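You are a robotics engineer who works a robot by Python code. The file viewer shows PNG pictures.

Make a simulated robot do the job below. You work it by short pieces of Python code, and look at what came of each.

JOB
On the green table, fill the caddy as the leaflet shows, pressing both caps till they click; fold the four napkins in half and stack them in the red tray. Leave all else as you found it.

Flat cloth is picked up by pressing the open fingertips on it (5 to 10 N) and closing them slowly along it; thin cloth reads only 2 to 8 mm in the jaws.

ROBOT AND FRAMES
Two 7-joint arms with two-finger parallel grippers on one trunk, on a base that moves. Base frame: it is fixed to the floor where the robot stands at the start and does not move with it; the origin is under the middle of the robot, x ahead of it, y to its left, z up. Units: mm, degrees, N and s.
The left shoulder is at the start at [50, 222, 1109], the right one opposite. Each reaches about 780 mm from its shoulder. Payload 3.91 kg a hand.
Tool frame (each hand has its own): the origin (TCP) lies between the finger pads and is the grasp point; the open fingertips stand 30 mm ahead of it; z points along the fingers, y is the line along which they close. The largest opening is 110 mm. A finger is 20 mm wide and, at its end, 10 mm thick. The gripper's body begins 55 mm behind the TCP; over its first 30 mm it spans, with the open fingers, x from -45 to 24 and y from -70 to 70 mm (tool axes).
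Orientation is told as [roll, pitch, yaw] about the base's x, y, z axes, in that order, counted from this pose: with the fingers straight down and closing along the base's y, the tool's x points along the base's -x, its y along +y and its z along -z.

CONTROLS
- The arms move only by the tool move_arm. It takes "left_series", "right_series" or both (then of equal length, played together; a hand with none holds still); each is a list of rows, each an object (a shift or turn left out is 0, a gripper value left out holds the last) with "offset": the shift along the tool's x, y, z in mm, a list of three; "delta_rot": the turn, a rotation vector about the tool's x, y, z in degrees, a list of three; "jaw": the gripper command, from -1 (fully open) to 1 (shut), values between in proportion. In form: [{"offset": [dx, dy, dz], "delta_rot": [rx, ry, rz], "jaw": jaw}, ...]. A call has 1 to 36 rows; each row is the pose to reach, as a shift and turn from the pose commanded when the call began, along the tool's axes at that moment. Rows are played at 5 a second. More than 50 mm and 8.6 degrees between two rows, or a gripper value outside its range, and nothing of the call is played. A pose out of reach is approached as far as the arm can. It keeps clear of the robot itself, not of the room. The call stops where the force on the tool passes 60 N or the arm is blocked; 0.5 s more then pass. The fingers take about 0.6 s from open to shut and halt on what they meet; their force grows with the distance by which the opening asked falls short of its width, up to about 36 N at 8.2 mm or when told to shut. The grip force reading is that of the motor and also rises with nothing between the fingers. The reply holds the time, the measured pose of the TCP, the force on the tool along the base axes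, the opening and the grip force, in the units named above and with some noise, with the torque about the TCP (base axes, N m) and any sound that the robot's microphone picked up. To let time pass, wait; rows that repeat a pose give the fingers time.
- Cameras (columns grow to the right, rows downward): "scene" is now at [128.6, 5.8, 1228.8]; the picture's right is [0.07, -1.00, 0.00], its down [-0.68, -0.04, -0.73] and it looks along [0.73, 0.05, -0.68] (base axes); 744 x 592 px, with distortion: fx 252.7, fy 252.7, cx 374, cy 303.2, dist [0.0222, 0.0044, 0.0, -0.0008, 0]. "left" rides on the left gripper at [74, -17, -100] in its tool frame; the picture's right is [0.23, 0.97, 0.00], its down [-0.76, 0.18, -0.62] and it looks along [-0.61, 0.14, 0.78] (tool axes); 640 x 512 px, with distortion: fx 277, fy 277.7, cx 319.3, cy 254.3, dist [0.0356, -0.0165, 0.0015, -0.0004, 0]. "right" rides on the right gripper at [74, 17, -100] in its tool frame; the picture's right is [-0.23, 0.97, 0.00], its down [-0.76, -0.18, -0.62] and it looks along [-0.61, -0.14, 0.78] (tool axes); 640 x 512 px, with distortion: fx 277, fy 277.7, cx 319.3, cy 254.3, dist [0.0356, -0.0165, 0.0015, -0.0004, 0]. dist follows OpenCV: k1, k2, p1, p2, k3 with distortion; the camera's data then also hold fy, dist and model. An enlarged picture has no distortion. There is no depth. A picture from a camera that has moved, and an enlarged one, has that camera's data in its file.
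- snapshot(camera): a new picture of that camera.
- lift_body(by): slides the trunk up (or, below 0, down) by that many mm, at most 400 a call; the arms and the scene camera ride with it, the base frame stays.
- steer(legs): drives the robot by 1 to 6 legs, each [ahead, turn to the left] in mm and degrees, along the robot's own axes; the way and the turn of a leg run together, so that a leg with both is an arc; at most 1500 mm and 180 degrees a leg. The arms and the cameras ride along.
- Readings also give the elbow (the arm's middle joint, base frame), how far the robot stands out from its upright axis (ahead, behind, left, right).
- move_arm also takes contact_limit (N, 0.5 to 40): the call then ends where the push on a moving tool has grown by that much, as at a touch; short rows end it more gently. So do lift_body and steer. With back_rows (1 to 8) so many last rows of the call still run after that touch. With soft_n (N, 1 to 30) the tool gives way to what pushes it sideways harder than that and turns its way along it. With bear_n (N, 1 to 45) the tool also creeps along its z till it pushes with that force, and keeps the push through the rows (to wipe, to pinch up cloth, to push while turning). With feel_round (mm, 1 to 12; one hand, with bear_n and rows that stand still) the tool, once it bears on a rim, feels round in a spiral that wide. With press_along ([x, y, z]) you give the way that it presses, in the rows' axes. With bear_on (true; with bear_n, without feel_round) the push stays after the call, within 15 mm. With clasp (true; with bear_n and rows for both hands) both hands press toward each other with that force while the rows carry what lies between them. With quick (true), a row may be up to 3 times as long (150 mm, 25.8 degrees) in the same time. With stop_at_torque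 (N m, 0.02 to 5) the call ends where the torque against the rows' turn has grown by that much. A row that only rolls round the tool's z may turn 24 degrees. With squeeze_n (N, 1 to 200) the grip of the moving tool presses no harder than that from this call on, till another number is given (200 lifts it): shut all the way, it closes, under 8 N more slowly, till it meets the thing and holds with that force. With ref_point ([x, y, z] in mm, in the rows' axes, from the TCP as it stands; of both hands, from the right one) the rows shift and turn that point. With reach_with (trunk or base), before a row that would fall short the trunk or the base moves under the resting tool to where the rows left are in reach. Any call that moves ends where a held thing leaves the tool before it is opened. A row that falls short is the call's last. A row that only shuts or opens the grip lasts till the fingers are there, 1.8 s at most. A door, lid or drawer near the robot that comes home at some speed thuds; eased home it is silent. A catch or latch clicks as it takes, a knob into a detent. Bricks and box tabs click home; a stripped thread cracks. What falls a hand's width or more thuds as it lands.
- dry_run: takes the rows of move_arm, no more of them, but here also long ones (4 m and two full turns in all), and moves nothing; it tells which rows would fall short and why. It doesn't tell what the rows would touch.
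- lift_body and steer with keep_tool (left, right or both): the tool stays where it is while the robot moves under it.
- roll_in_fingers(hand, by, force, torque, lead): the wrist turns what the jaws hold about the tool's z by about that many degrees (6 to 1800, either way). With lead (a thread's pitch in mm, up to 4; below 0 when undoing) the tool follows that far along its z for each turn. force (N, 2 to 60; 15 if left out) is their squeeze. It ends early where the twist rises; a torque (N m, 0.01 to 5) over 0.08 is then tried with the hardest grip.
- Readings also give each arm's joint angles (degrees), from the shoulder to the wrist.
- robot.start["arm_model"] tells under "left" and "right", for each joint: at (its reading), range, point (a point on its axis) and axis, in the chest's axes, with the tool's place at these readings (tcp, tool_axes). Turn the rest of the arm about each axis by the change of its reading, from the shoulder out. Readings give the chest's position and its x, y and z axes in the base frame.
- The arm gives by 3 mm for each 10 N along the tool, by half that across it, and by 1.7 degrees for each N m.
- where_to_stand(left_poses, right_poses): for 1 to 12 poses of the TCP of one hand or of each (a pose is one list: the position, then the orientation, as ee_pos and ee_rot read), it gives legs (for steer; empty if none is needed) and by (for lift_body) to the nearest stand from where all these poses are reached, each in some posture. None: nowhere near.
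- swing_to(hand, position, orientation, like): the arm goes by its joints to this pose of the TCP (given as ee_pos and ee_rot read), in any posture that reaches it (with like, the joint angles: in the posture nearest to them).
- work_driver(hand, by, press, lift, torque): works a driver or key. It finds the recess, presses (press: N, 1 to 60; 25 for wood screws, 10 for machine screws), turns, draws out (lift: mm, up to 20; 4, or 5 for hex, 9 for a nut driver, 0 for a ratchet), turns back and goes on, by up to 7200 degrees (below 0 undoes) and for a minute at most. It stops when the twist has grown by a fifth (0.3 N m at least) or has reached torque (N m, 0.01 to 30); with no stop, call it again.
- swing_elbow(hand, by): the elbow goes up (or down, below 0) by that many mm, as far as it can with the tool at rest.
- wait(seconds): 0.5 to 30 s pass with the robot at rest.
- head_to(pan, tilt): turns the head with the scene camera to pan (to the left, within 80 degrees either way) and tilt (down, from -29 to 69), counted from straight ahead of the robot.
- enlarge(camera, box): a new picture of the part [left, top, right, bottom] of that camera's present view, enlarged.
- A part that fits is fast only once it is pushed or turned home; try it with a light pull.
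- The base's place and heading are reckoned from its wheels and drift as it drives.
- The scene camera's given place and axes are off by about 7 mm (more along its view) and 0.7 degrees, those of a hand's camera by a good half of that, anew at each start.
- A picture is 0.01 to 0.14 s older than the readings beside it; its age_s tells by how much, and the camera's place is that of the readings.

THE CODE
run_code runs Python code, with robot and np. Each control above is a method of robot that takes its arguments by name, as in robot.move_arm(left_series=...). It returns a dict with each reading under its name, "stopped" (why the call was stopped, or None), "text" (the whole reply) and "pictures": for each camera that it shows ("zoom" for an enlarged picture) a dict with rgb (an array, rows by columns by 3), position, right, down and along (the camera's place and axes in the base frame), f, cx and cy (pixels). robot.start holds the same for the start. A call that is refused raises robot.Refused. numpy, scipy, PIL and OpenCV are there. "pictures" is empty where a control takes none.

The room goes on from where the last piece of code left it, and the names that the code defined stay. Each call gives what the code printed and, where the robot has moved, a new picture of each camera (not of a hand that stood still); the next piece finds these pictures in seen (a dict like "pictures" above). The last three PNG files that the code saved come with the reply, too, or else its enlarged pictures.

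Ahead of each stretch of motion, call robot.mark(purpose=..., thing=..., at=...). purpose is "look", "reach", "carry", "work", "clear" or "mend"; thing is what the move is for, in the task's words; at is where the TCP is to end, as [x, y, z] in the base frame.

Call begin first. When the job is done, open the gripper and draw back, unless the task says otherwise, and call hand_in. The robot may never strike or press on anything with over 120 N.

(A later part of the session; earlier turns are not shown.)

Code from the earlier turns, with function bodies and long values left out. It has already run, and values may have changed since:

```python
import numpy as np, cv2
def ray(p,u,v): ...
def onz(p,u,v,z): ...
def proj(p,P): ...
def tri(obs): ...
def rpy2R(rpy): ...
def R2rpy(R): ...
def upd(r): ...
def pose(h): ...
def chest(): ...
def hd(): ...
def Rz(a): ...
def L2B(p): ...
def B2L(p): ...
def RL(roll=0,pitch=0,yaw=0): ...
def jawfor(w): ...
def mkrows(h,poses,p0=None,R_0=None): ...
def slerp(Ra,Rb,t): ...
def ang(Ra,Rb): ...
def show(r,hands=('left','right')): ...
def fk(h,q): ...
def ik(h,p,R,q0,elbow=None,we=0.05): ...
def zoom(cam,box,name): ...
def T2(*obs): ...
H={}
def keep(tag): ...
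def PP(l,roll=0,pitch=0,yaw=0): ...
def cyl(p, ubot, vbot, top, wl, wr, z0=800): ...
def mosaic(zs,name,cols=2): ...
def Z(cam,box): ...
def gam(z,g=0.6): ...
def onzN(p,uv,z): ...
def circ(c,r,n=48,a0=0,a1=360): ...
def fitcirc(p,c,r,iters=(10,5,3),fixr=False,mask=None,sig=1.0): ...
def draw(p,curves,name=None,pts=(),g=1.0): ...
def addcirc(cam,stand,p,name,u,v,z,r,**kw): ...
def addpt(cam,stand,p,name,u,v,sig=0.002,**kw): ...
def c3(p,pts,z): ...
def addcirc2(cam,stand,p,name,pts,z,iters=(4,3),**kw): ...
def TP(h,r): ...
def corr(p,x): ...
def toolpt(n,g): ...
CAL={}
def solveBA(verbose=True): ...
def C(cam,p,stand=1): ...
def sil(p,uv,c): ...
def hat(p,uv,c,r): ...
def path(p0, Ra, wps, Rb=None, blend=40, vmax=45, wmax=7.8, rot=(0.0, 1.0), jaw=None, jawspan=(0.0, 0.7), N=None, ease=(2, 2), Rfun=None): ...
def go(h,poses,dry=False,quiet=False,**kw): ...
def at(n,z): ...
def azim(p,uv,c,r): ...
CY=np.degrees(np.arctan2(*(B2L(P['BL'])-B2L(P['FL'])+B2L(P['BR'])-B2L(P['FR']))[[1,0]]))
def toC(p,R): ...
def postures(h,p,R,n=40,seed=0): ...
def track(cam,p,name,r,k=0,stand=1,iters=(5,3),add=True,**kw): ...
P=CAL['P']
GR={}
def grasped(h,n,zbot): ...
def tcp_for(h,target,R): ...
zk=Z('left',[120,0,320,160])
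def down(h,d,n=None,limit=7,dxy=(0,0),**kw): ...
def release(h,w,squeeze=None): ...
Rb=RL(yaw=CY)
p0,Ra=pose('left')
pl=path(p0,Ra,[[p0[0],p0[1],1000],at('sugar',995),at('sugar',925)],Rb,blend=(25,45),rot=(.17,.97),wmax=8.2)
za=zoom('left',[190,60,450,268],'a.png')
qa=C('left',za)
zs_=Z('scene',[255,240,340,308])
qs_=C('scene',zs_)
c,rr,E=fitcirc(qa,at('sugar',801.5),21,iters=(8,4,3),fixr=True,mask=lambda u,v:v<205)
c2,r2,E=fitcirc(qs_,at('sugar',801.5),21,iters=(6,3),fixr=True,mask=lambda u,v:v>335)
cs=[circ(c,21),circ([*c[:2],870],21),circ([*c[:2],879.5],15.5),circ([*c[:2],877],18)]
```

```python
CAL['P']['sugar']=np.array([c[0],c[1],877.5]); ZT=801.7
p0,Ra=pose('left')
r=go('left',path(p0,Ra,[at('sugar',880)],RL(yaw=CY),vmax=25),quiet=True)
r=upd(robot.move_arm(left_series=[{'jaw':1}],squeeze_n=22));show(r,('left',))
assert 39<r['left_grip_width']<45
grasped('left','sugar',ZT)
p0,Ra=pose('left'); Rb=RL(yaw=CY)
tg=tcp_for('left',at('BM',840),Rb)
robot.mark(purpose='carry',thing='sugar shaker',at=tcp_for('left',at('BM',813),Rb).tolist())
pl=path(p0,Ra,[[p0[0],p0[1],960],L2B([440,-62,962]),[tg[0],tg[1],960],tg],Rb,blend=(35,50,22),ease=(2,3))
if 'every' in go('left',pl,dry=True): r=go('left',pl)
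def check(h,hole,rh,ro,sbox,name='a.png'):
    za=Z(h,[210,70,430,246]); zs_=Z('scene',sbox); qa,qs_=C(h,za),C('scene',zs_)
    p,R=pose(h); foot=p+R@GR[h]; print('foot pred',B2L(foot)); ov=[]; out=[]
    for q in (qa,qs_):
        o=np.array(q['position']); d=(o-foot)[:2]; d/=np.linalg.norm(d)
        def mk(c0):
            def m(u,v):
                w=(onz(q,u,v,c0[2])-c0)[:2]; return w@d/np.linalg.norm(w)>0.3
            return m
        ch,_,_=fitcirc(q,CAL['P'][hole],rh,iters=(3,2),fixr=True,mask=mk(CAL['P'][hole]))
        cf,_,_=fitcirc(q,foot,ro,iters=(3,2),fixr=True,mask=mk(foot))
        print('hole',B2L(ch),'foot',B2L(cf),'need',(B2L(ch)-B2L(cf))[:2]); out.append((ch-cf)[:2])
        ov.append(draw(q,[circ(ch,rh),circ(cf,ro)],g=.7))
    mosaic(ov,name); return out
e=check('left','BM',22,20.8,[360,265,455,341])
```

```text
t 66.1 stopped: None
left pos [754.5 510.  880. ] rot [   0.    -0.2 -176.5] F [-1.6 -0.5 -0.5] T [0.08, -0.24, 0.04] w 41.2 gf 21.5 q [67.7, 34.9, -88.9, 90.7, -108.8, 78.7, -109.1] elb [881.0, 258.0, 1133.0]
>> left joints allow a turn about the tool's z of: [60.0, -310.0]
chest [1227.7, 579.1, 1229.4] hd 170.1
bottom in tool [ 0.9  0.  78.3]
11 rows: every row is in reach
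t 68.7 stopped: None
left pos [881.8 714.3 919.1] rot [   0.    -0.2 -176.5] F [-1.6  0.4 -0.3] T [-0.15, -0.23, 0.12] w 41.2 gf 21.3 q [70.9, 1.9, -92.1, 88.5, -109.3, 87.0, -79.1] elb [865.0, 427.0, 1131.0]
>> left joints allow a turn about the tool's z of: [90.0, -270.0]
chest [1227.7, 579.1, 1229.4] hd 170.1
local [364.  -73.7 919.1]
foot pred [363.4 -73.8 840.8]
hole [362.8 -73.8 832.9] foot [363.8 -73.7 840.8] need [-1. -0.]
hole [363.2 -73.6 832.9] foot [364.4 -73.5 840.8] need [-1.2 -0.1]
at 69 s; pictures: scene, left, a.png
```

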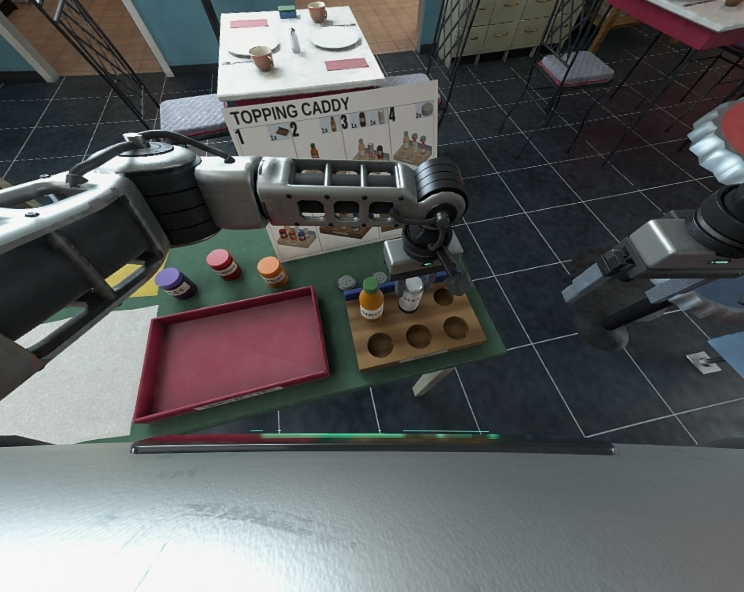

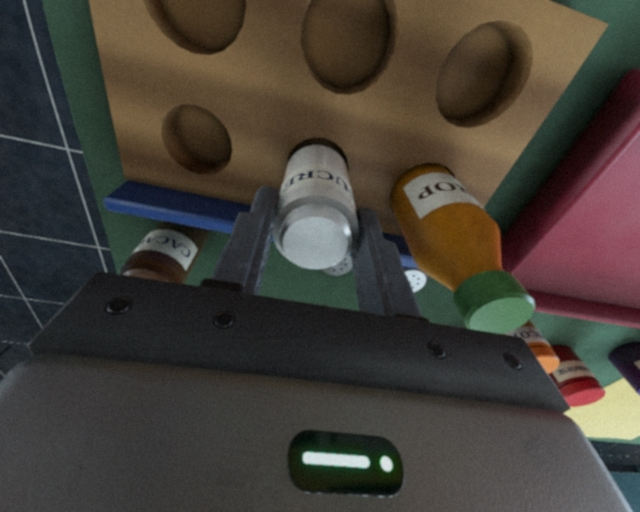

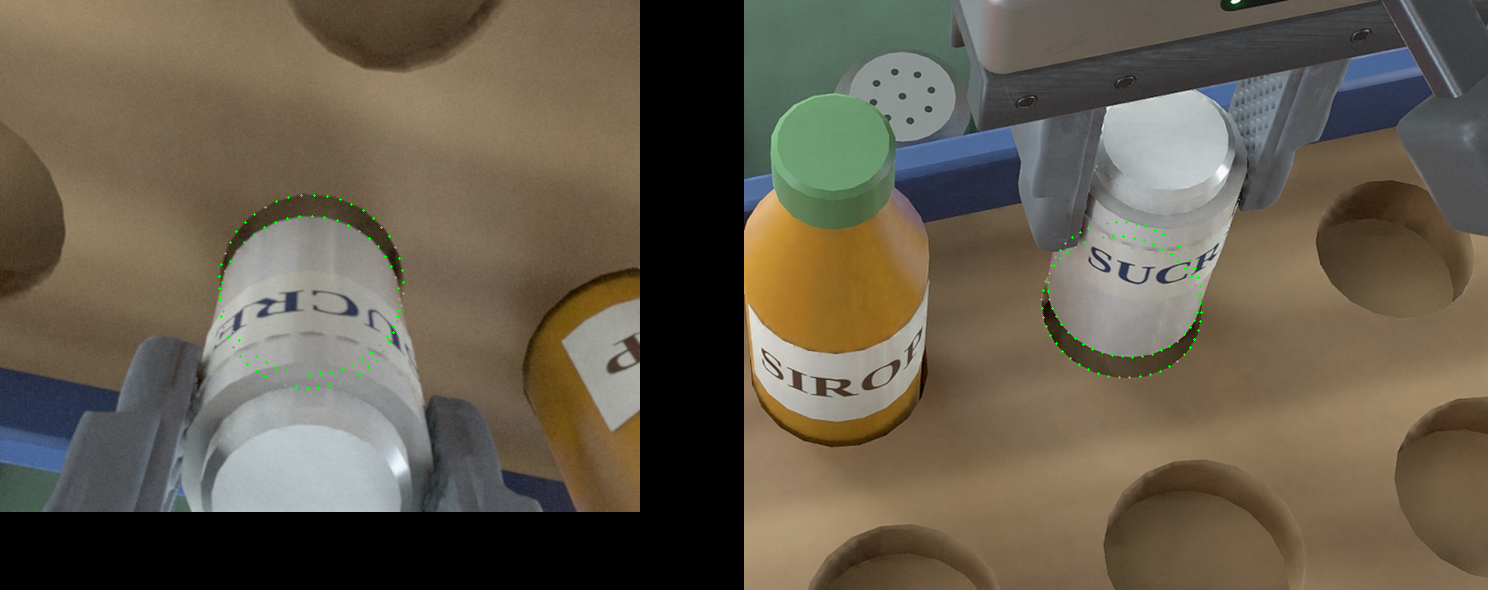

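```python
def dL(a,l): return (Rz(hd())@np.array([a,l,0.]))[:2]
r=down('left',31,dxy=dL(-0.8,0.1))
p,R=pose('left');print('foot z',(p+R@GR['left'])[2])
```

```text
t 70.9 stopped: stopped in row 7 (left hand): the force on the tool changed by as much as was asked; the commanded pose now lies on the row's line, as far along as the tool got
left pos [882.3 714.2 892.1] rot [   0.    -0.2 -176.5] F [-0.6 -0.5  0. ] T [0.09, 0.01, 0.07] w 41.2 gf 21.1 q [68.6, 1.5, -94.3, 86.2, -111.4, 84.1, -80.0] elb [870.0, 428.0, 1119.0]
>> left joints allow a turn about the tool's z of: [90.0, -280.0]
>> stopped in row 7 (left hand): the force on the tool changed by as much as was asked; the commanded pose now lies on the row's line, as far along as the tool got
chest [1227.7, 579.1, 1229.3] hd 170.1
local [363.5 -73.6 892.1]
foot z 813.8000000000001
at 71 s; pictures: scene, left
```

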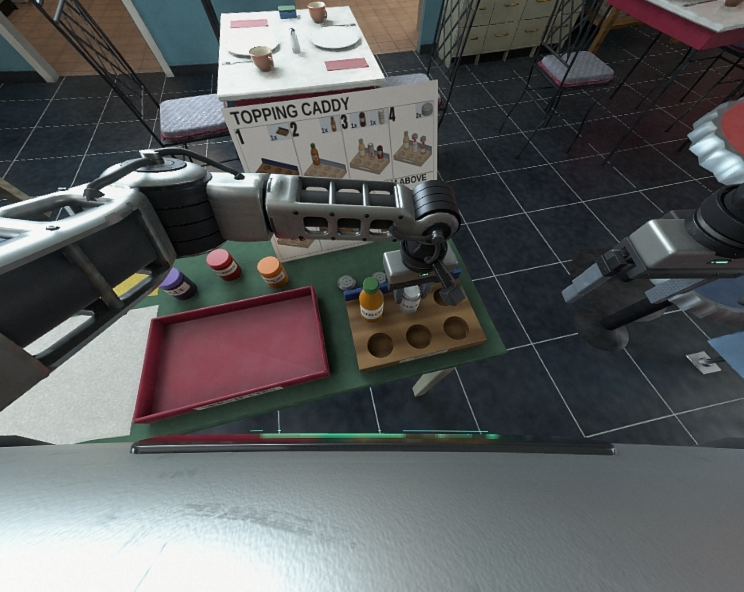

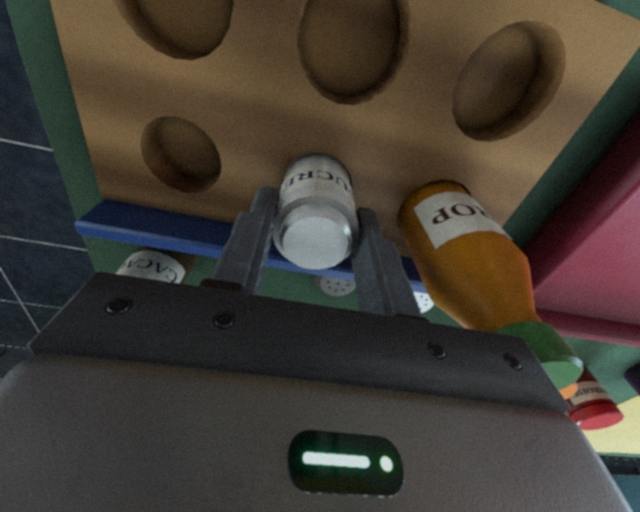

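```python
def go2(pl,pr,dry=False,quiet=False,**kw):
    n=max(len(pl),len(pr)); pl=list(pl)+[pl[-1]]*(n-len(pl)); pr=list(pr)+[pr[-1]]*(n-len(pr))
    a=dict(left_series=mkrows('left',pl),right_series=mkrows('right',pr))
    if dry:
        t=robot.dry_run(**a)['text']; print(n,'rows:',t); return t
    r=upd(robot.move_arm(**a,**kw))
    if not quiet: show(r); print('local',B2L(r['left_ee_pos']),B2L(r['right_ee_pos']))
    return r
robot.mark(purpose='clear',thing='sugar shaker',at=at('BM',990).tolist())
r=release('left',57)
CAL['P']['cocoa']=L2B([479.7,-151.3,877.5])
p0,Ra=pose('left'); p1,Rr=pose('right')
pl=path(p0,Ra,[[p0[0],p0[1],995],at('cap1',995),at('cap1',960)],RL(yaw=-30),blend=(30,30),rot=(.3,1.),N=13)
pr=path(p1,Rr,[at('cocoa',985),at('cocoa',925)],RL(yaw=9.5),blend=50,jaw=(-1,jawfor(66)),N=13)
robot.mark(purpose='reach',thing='cocoa shaker',at=at('cocoa',880).tolist())
if 'every' in go2(pl,pr,dry=True): r=go2(pl,pr)
za=Z('right',[190,60,450,268]); zs_=Z('scene',[395,225,480,293]); qa=C('right',za); qs_=C('scene',zs_)
def shaker(c,zb): return [circ([*c[:2],zb],21),circ([*c[:2],zb+68],21),circ([*c[:2],zb+76],15.5)]
mosaic([draw(qa,shaker(P['cocoa'],ZT),g=.6),draw(qs_,shaker(P['cocoa'],ZT),g=.6)],'a.png')
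```

```text
13 rows: every row is in reach
t 74.5 stopped: None
left pos [793.7 589.4 959.2] rot [ -0.3   0.1 140. ] F [-0.1 -0.5 -0.4] T [0.15, -0.03, 0.04] w 57.1 gf 0.1 q [77.2, 25.4, -88.9, 96.7, -101.8, 86.9, -138.5] elb [855.0, 307.0, 1168.1]
right pos [781.4 810.4 924.4] rot [ -0.2  -0.1 179.4] F [0.5 0.1 1.8] T [-0.08, 0.07, -0.02] w 65.9 gf 0.1 q [58.9, 31.0, -66.4, 87.7, -116.8, 94.7, -139.3] elb [1013.0, 982.0, 1100.0]
>> left joints allow a turn about the tool's z of: [30.0, -320.0]
>> right joints allow a turn about the tool's z of: [330.0, -30.0]
chest [1227.7, 579.1, 1229.6] hd 170.1
local [429.3  64.5 959.2] [ 479.4 -151.   924.4]
at 74 s; pictures: scene, right, left, a.png
```

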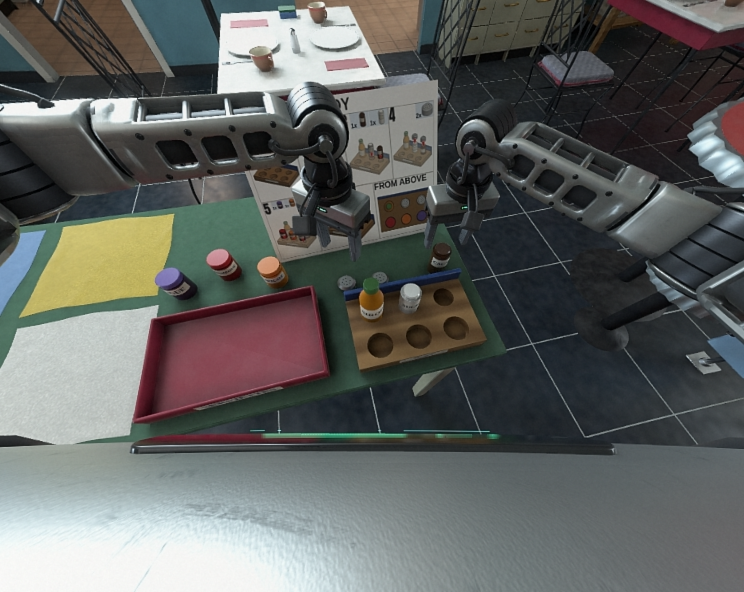

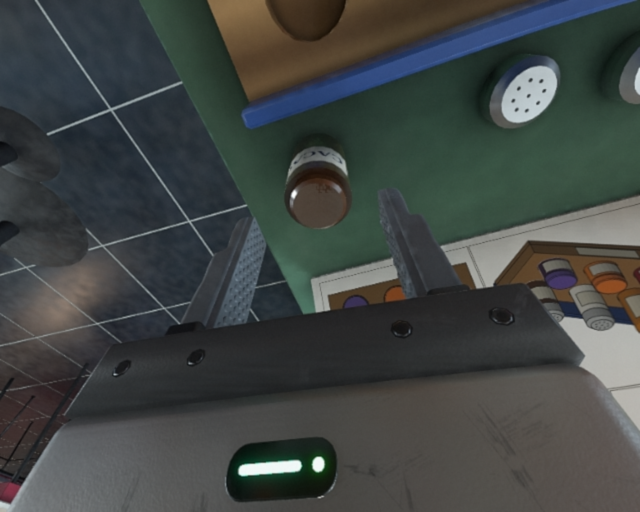

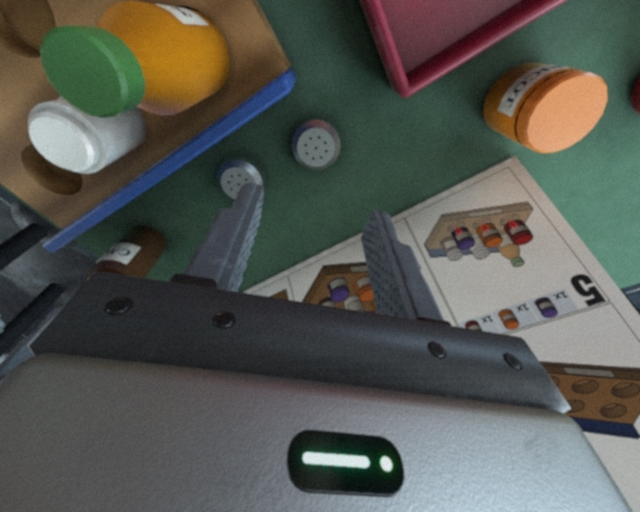

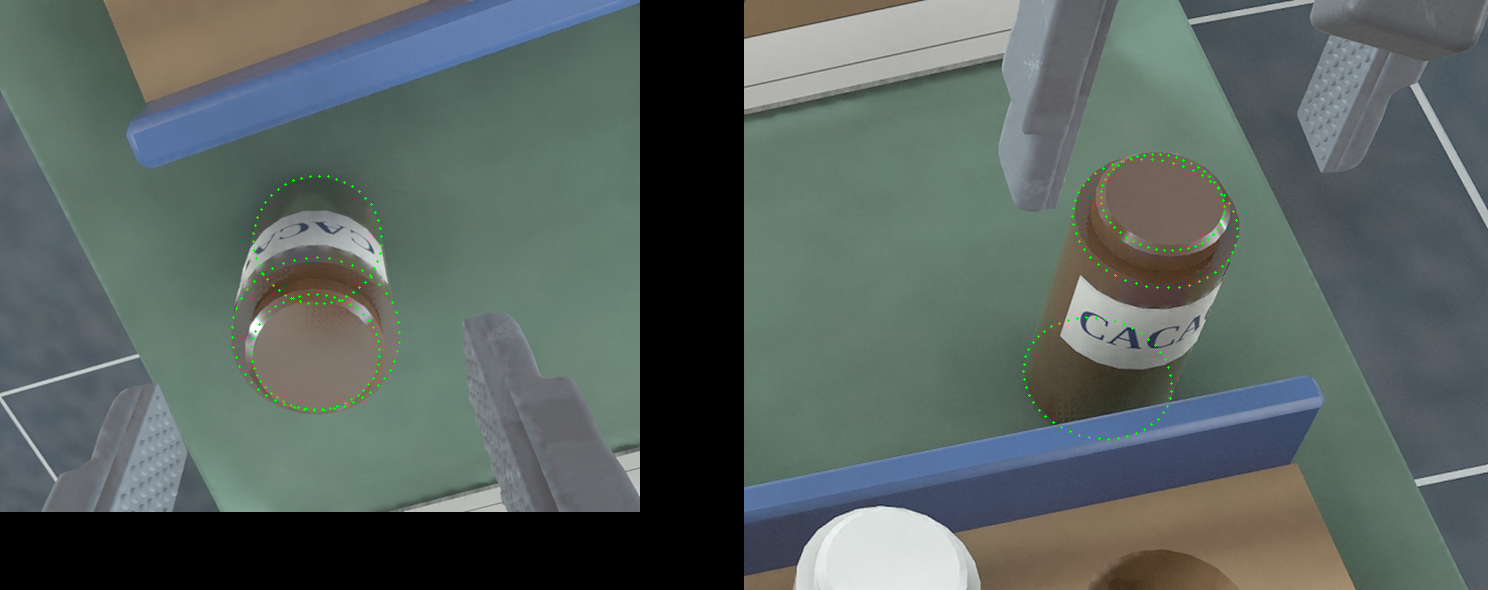

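```python
keep('t74')
zk=Z('right',[460,30,620,158]); zk2=Z('left',[200,90,360,218]); H['t74'].update(zk=zk,zk2=zk2)
CAL['P']['cocoa']=L2B([480.0,-151.4,877.5])
p0,Ra=pose('right')
r=go('right',path(p0,Ra,[at('cocoa',880)],RL(yaw=9.5),vmax=25),quiet=True)
r=upd(robot.move_arm(right_series=[{'jaw':1}],squeeze_n=22));show(r,('right',))
assert 39<r['right_grip_width']<45
grasped('right','cocoa',ZT)
p0,Ra=pose('right'); Rb=RL(yaw=CY)
tg=tcp_for('right',at('BR',840),Rb)
robot.mark(purpose='carry',thing='cocoa shaker',at=tcp_for('right',at('BR',813),Rb).tolist())
pl=path(p0,Ra,[[p0[0],p0[1],962],[tg[0],tg[1],962],tg],Rb,blend=(25,22),ease=(2,3),vmax=38)
if 'every' in go('right',pl,dry=True): r=go('right',pl)
e=check('right','BR',22,20.8,[395,255,490,331])
mosaic([draw(C('right',zk),[P['cap2'][None]]),draw(C('left',zk2),[P['cap1'][None],P['cap2'][None]])],'b.png')
```

```text
t 77.1 stopped: None
right pos [780.9 810.8 880.7] rot [  0.3   0.3 179.8] F [ 0.  -0.6  0.7] T [-0.05, 0.02, -0.22] w 41.2 gf 20.5 q [55.9, 29.8, -68.7, 83.1, -118.8, 89.0, -141.8] elb [1017.0, 975.0, 1086.0]
>> right joints allow a turn about the tool's z of: [340.0, -30.0]
chest [1227.7, 579.1, 1229.6] hd 170.1
bottom in tool [-0.4  0.  79. ]
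8 rows: every row is in reach
t 79.1 stopped: None
right pos [878.4 794.5 918.3] rot [   0.    -0.2 -176.6] F [-0.5  0.6 -0.8] T [-0.04, -0.05, -0.24] w 41.2 gf 20.5 q [51.6, 41.1, -68.0, 112.4, -118.1, 95.6, -129.0] elb [1061.0, 1018.0, 1089.0]
>> right joints allow a turn about the tool's z of: [310.0, -50.0]
chest [1227.7, 579.1, 1230.0] hd 170.1
local [ 381.2 -152.1  918.3]
foot pred [ 381.8 -151.9  839.3]
hole [ 382.1 -151.2  832.9] foot [ 381.9 -152.1  839.3] need [0.1 1. ]
hole [ 381.9 -151.5  832.9] foot [ 381.9 -152.4  839.3] need [0.  0.9]
at 79 s; pictures: scene, right, a.png, b.png
```

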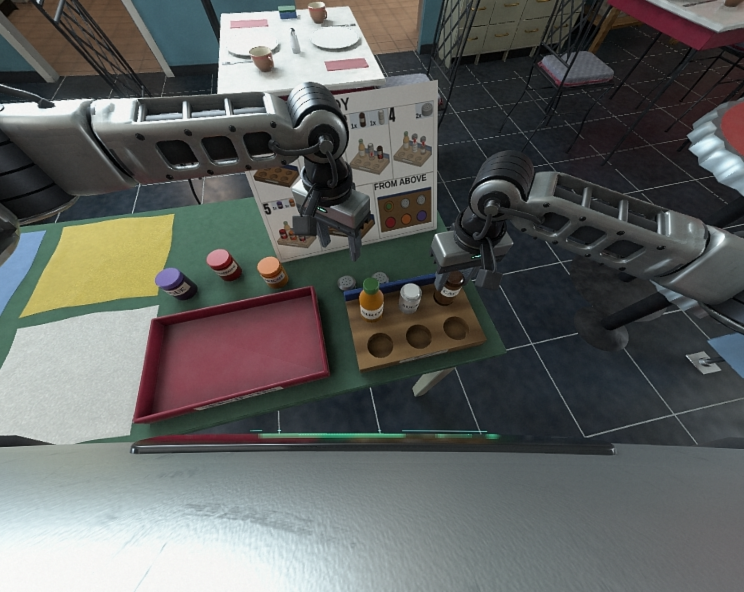

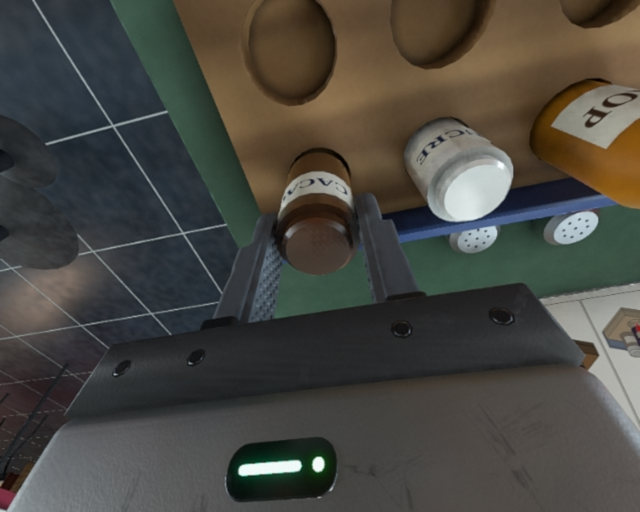

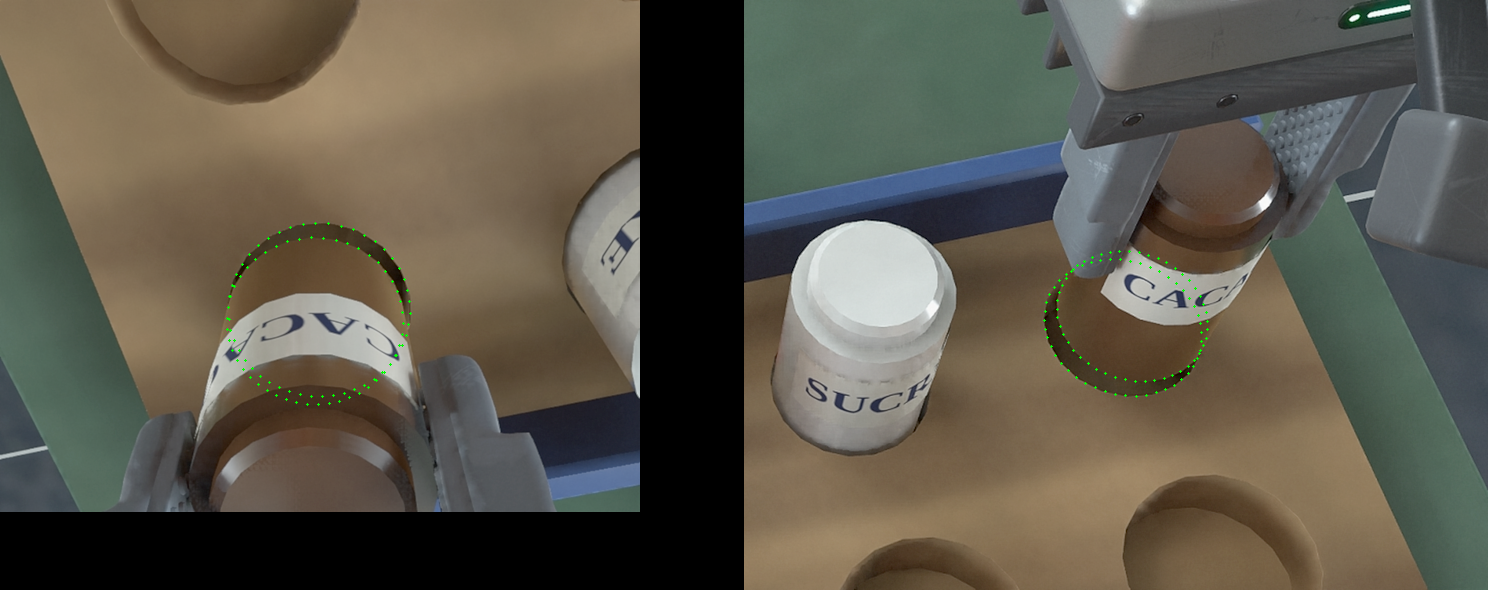

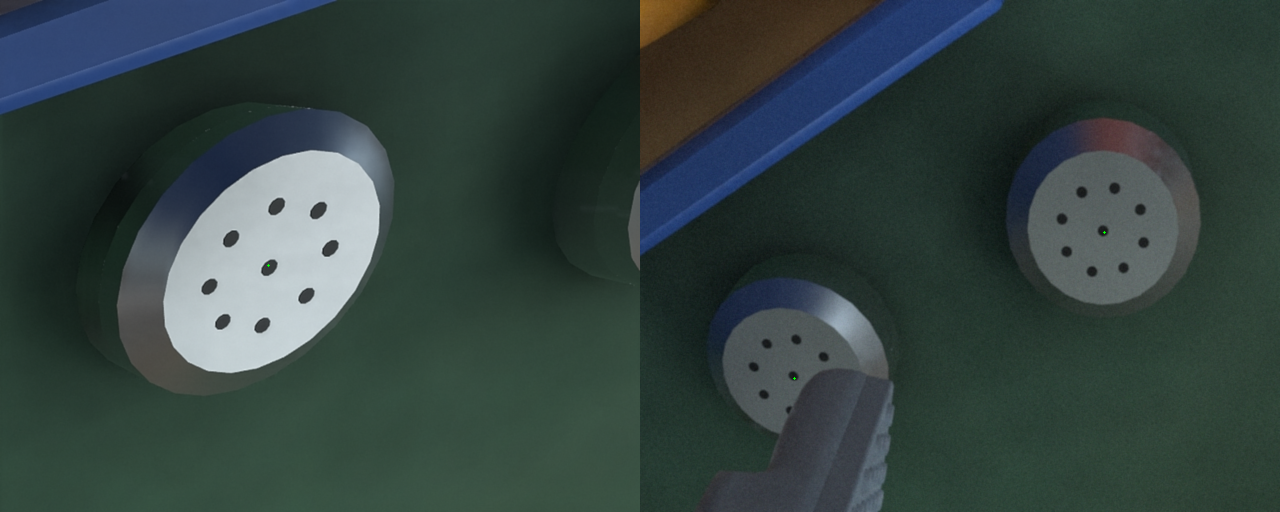

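```python
r=down('right',29,dxy=dL(0,0.7))
p,R=pose('right');print('foot z',(p+R@GR['right'])[2])
```

```text
t 81.2 stopped: stopped in row 6 (right hand): the force on the tool changed by as much as was asked; the commanded pose now lies on the row's line, as far along as the tool got
right pos [877.6 793.2 892.7] rot [   0.    -0.3 -176.6] F [-0.5  0.3  1.9] T [0.01, -0.03, -0.11] w 41.2 gf 20.6 q [48.7, 40.1, -68.8, 109.9, -121.3, 93.0, -130.4] elb [1065.0, 1013.0, 1077.0]
>> right joints allow a turn about the tool's z of: [320.0, -40.0]
>> stopped in row 6 (right hand): the force on the tool changed by as much as was asked; the commanded pose now lies on the row's line, as far along as the tool got
chest [1227.7, 579.1, 1229.6] hd 170.1
local [ 381.7 -150.7  892.7]
foot z 813.7054873254227
at 81 s; pictures: scene, right
```

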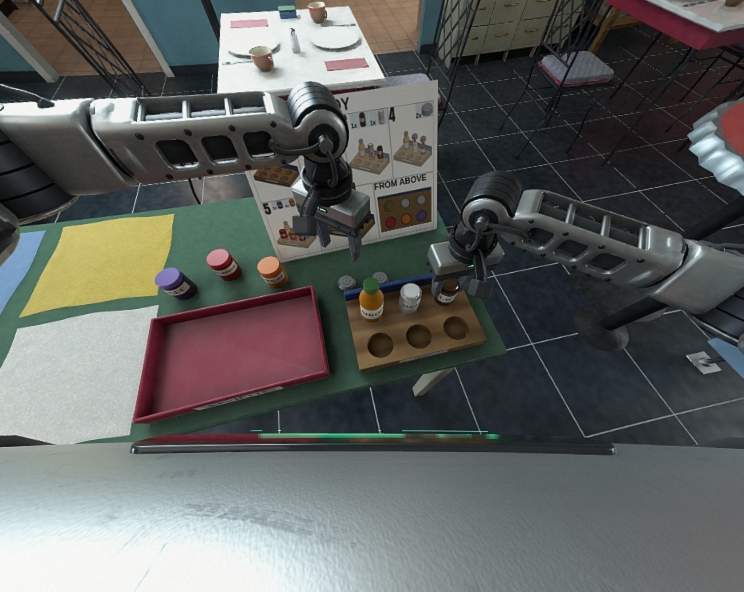

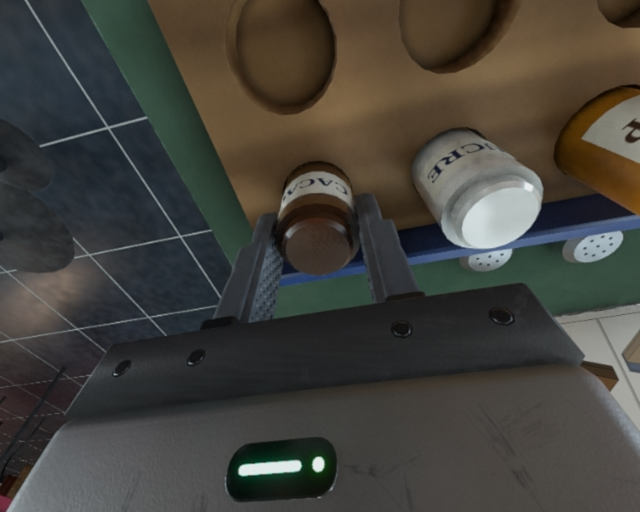

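```python
robot.mark(purpose='clear',thing='cocoa shaker',at=L2B([410,-290,975]).tolist())
r=release('right',56)
p0,Ra=pose('left'); p1,Rr=pose('right')
pl=path(p0,Ra,[at('cap1',834.5)],RL(yaw=-30),N=8,ease=(1,4))
pr=path(p1,Rr,[[p1[0],p1[1],960],L2B([410,-290,975])],RL(yaw=0),blend=30,rot=(.3,1.),N=8)
robot.mark(purpose='reach',thing='first cap',at=at('cap1',834.5).tolist())
if 'every' in go2(pl,pr,dry=True): r=go2(pl,pr)
r=upd(robot.move_arm(left_series=[{'jaw':1}],squeeze_n=200));show(r,('left',))
zs_=Z('scene',[375,260,475,340]); qs_=C('scene',zs_)
za=Z('left',[220,120,420,280])
for n,hn in (('sugar','BM'),('cocoa','BR')): CAL['P'][n]=at(hn,889.5)
cs=[track('scene',zs_,n,15.5,add=False,iters=(4,2)) for n in ('sugar','cocoa')]
mosaic([draw(qs_,cs),draw(C('left',za),[P['cap1'][None]])],'a.png')
```

```text
8 rows: every row is in reach
t 83.7 stopped: None
left pos [793.5 589.4 834.3] rot [ -0.3   0.  140.1] F [ 0.  -1.8 -0.3] T [0.21, 0.0, 0.11] w 57.1 gf 0.0 q [65.8, 21.4, -95.9, 84.7, -111.6, 73.8, -142.4] elb [870.0, 325.0, 1111.0]
right pos [874.2 935.6 975.4] rot [ -0.3  -0.1 170.4] F [-0.3 -0.5  0.6] T [0.16, -0.06, -0.07] w 56.1 gf 0.0 q [53.8, 60.3, -57.5, 109.4, -106.3, 95.8, -137.0] elb [1125.0, 1077.0, 1143.0]
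>> left joints allow a turn about the tool's z of: [30.0, -340.0]
>> right joints allow a turn about the tool's z of: [310.0, -30.0]
chest [1227.8, 579.0, 1229.6] hd 170.1
local [429.6  64.5 834.3] [ 409.7 -290.4  975.4]
t 84.5 stopped: None
left pos [793.7 589.7 834.4] rot [ -0.3   0.  140.1] F [ 0.1 -1.6 -0.1] T [0.19, 0.02, 0.11] w 40.7 gf 35.7 q [65.8, 21.4, -95.9, 84.8, -111.6, 73.8, -142.4] elb [870.0, 325.0, 1111.0]
>> left joints allow a turn about the tool's z of: [30.0, -340.0]
chest [1227.7, 579.1, 1229.6] hd 170.1
scene sugar [363.4 -73.4 889.5] 16.5 was [363.4 -73.4 889.5]
scene cocoa [ 382.1 -152.   889.5] 16.1 was [ 382.  -151.3  889.5]
at 85 s; pictures: scene, right, left, a.png
```

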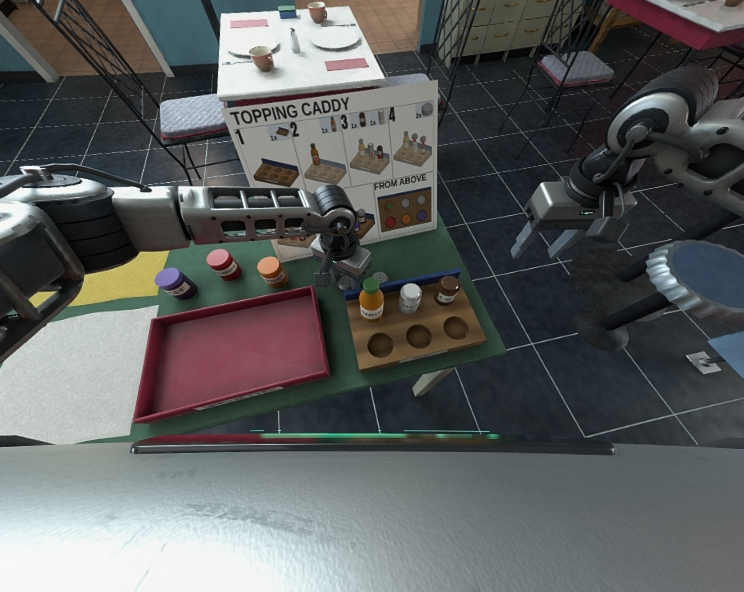

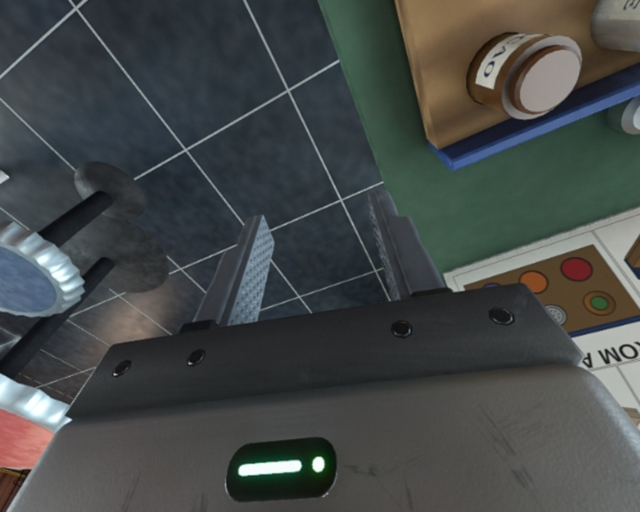

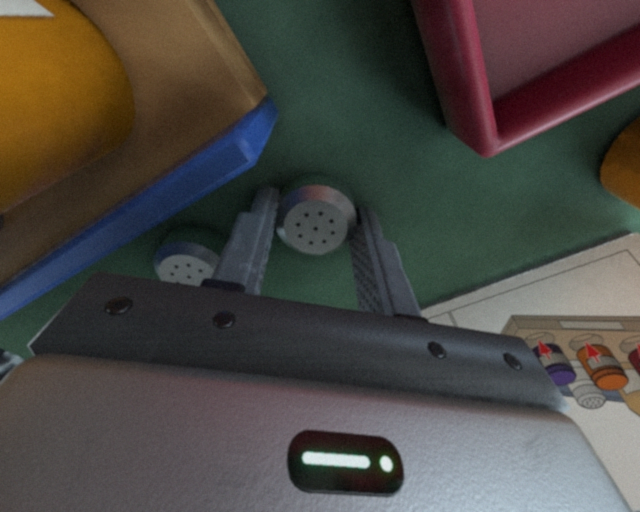

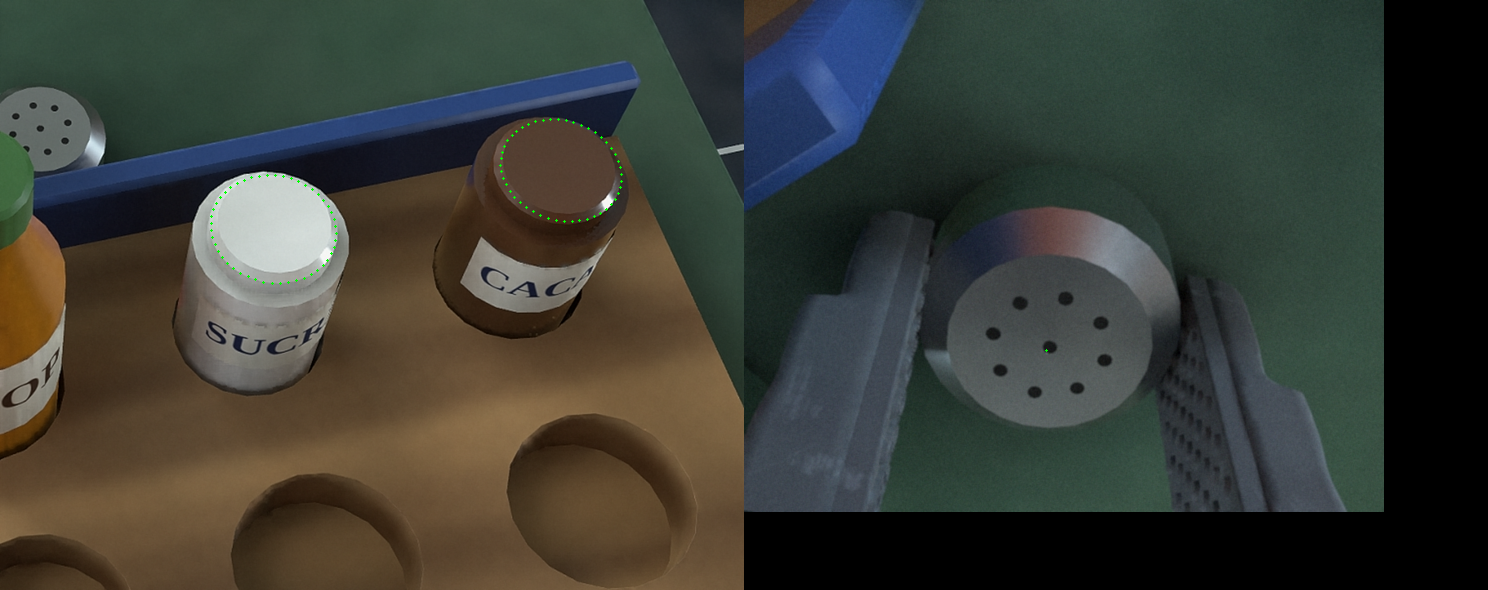

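```python
c=onz(C('left',za),305.5,347,820.3); p,R=pose('left'); GR['left']=R.T@(np.array([c[0],c[1],ZT])-p); print(GR['left'])
p0,Ra=pose('left'); Rb=RL(yaw=-30)
tg=tcp_for('left',at('sugar',895),Rb)
robot.mark(purpose='carry',thing='first cap',at=tcp_for('left',at('sugar',889),Rb).tolist())
pl=path(p0,Ra,[[p0[0],p0[1],950],L2B([425,-50,952]),[tg[0],tg[1],950],tg],Rb,blend=(35,40,14),ease=(2,3))
if 'every' in go('left',pl,dry=True): r=go('left',pl)
def capcheck(h,n,sbox):
    za=Z(h,[220,120,420,280]); zs_=Z('scene',sbox); p,R=pose(h); f=p+R@GR[h]; print('cap bottom',B2L(f),'shaker',B2L(CAL['P'][n]))
    c=CAL['P'][n]; cs=[circ([*c[:2],881.5],21),circ([*c[:2],889.5],15.3),circ(f,21),(f+[0,0,18.6])[None]]
    mosaic([gam(za,.7),gam(zs_,.7),draw(C(h,za),cs,g=.7),draw(C('scene',zs_),cs,g=.7)],'a.png'); return za,zs_
za,zs_=capcheck('left','sugar',[375,260,455,324])
```

```text
[ 0.6  0.4 32.7]
9 rows: every row is in reach
t 86.7 stopped: None
left pos [882.6 715.4 926.8] rot [  0.1   0.  140.1] F [-0.1 -0.3 -0.5] T [0.0, 0.01, 0.07] w 40.7 gf 36.0 q [73.6, 1.6, -93.7, 88.8, -106.4, 85.8, -121.7] elb [861.0, 429.0, 1144.0]
>> left joints allow a turn about the tool's z of: [50.0, -310.0]
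chest [1227.6, 579.1, 1229.6] hd 170.1
local [363.3 -74.9 926.8]
cap bottom [363.  -74.2 894.1] shaker [363.3 -73.5 889.5]
at 87 s; pictures: scene, left, a.png
```

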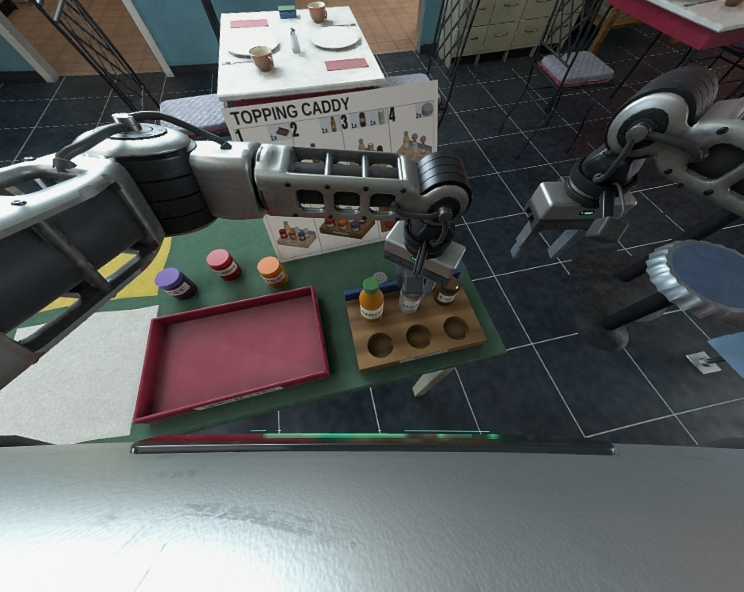

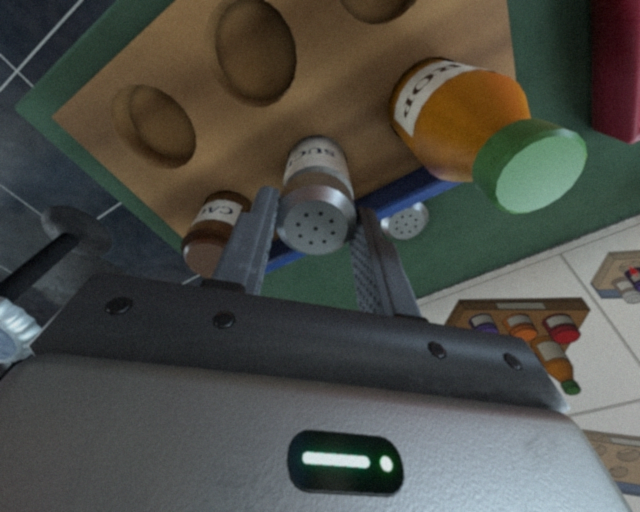

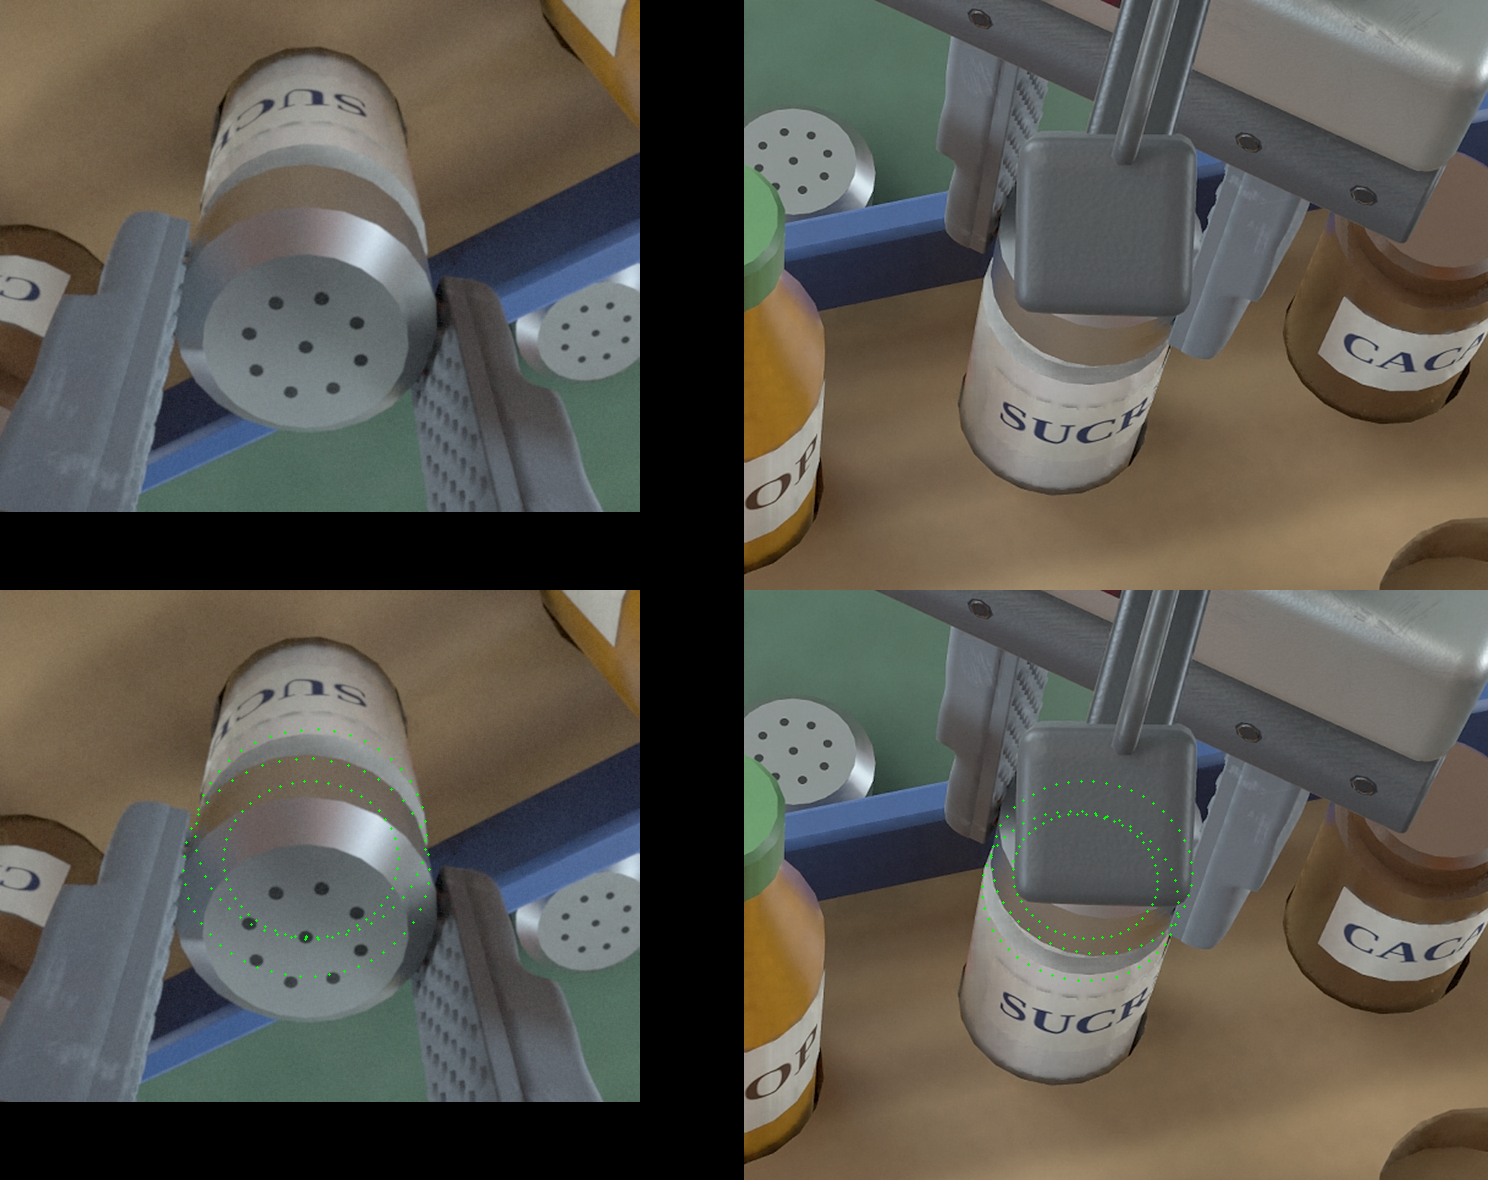

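```python
robot.mark(purpose='work',thing='first cap, press on the sugar shaker',at=tcp_for('left',at('sugar',881.5),Rb).tolist())
r=down('left',14,n=4,dxy=dL(0.4,0.3),limit=8)
p,R=pose('left');print('cap bottom z',(p+R@GR['left'])[2])
```

```text
t 88.2 stopped: stopped in row 4 (left hand): the force on the tool changed by as much as was asked; the commanded pose now lies on the row's line, as far along as the tool got
left pos [882.2 714.9 919.9] rot [  0.1   0.  140. ] F [-1.2 -0.5  0.5] T [0.06, -0.27, 0.02] w 40.7 gf 36.2 q [73.1, 1.6, -94.3, 88.3, -106.9, 85.0, -122.0] elb [862.0, 429.0, 1141.0]
>> left joints allow a turn about the tool's z of: [50.0, -320.0]
>> stopped in row 4 (left hand): the force on the tool changed by as much as was asked; the commanded pose now lies on the row's line, as far along as the tool got
chest [1227.8, 579.0, 1229.5] hd 170.1
local [363.8 -74.4 919.9]
cap bottom z 887.2024209565983
at 88 s; pictures: scene, left
```

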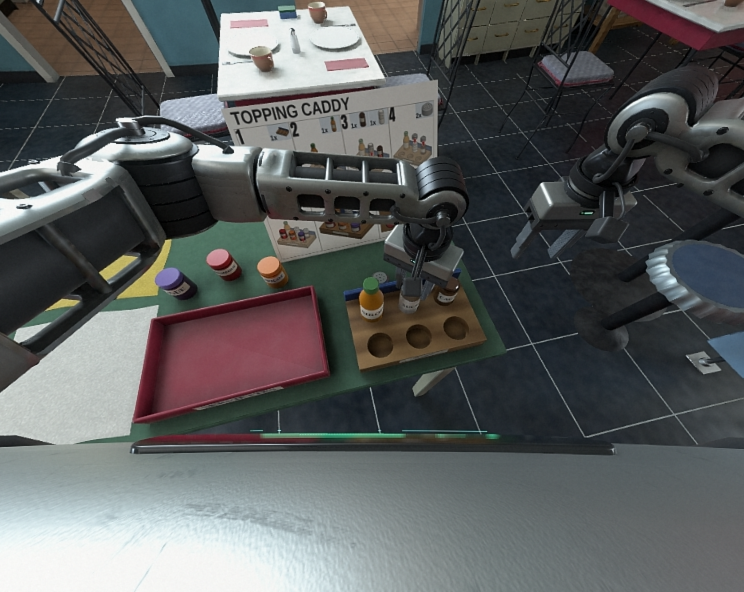

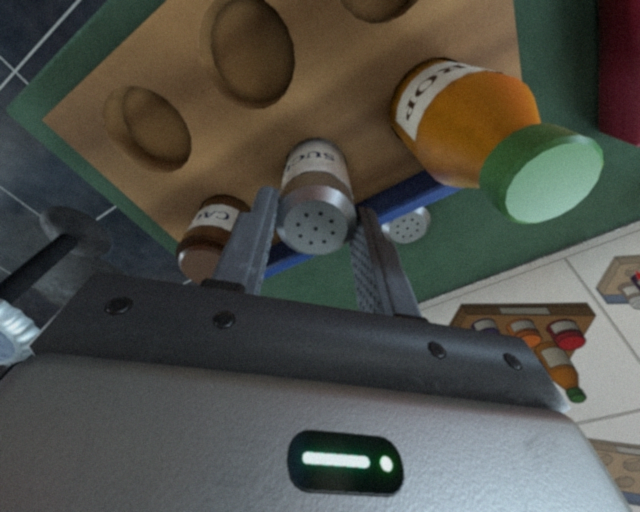

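```python
r=upd(robot.move_arm(left_series=[{}]*7,bear_n=30));show(r,('left',))
p,R=pose('left');print('cap bottom z',(p+R@GR['left'])[2])
za,zs_=capcheck('left','sugar',[375,260,455,324])
```

```text
t 89.9 stopped: None
left pos [881.7 715.7 913.5] rot [  0.6  -0.4 140. ] F [-1.9 -5.6 30.2] T [-0.2, -0.13, 0.08] w 40.7 gf 36.2 q [72.5, 1.1, -95.1, 87.2, -107.8, 84.3, -122.3] elb [863.0, 432.0, 1139.0]
>> left joints allow a turn about the tool's z of: [50.0, -320.0]
chest [1229.4, 577.9, 1229.8] hd 170.1
cap bottom z 880.8040764506792
cap bottom [366.2 -75.1 880.8] shaker [365.3 -74.4 889.5]
at 90 s; pictures: scene, left, a.png
```

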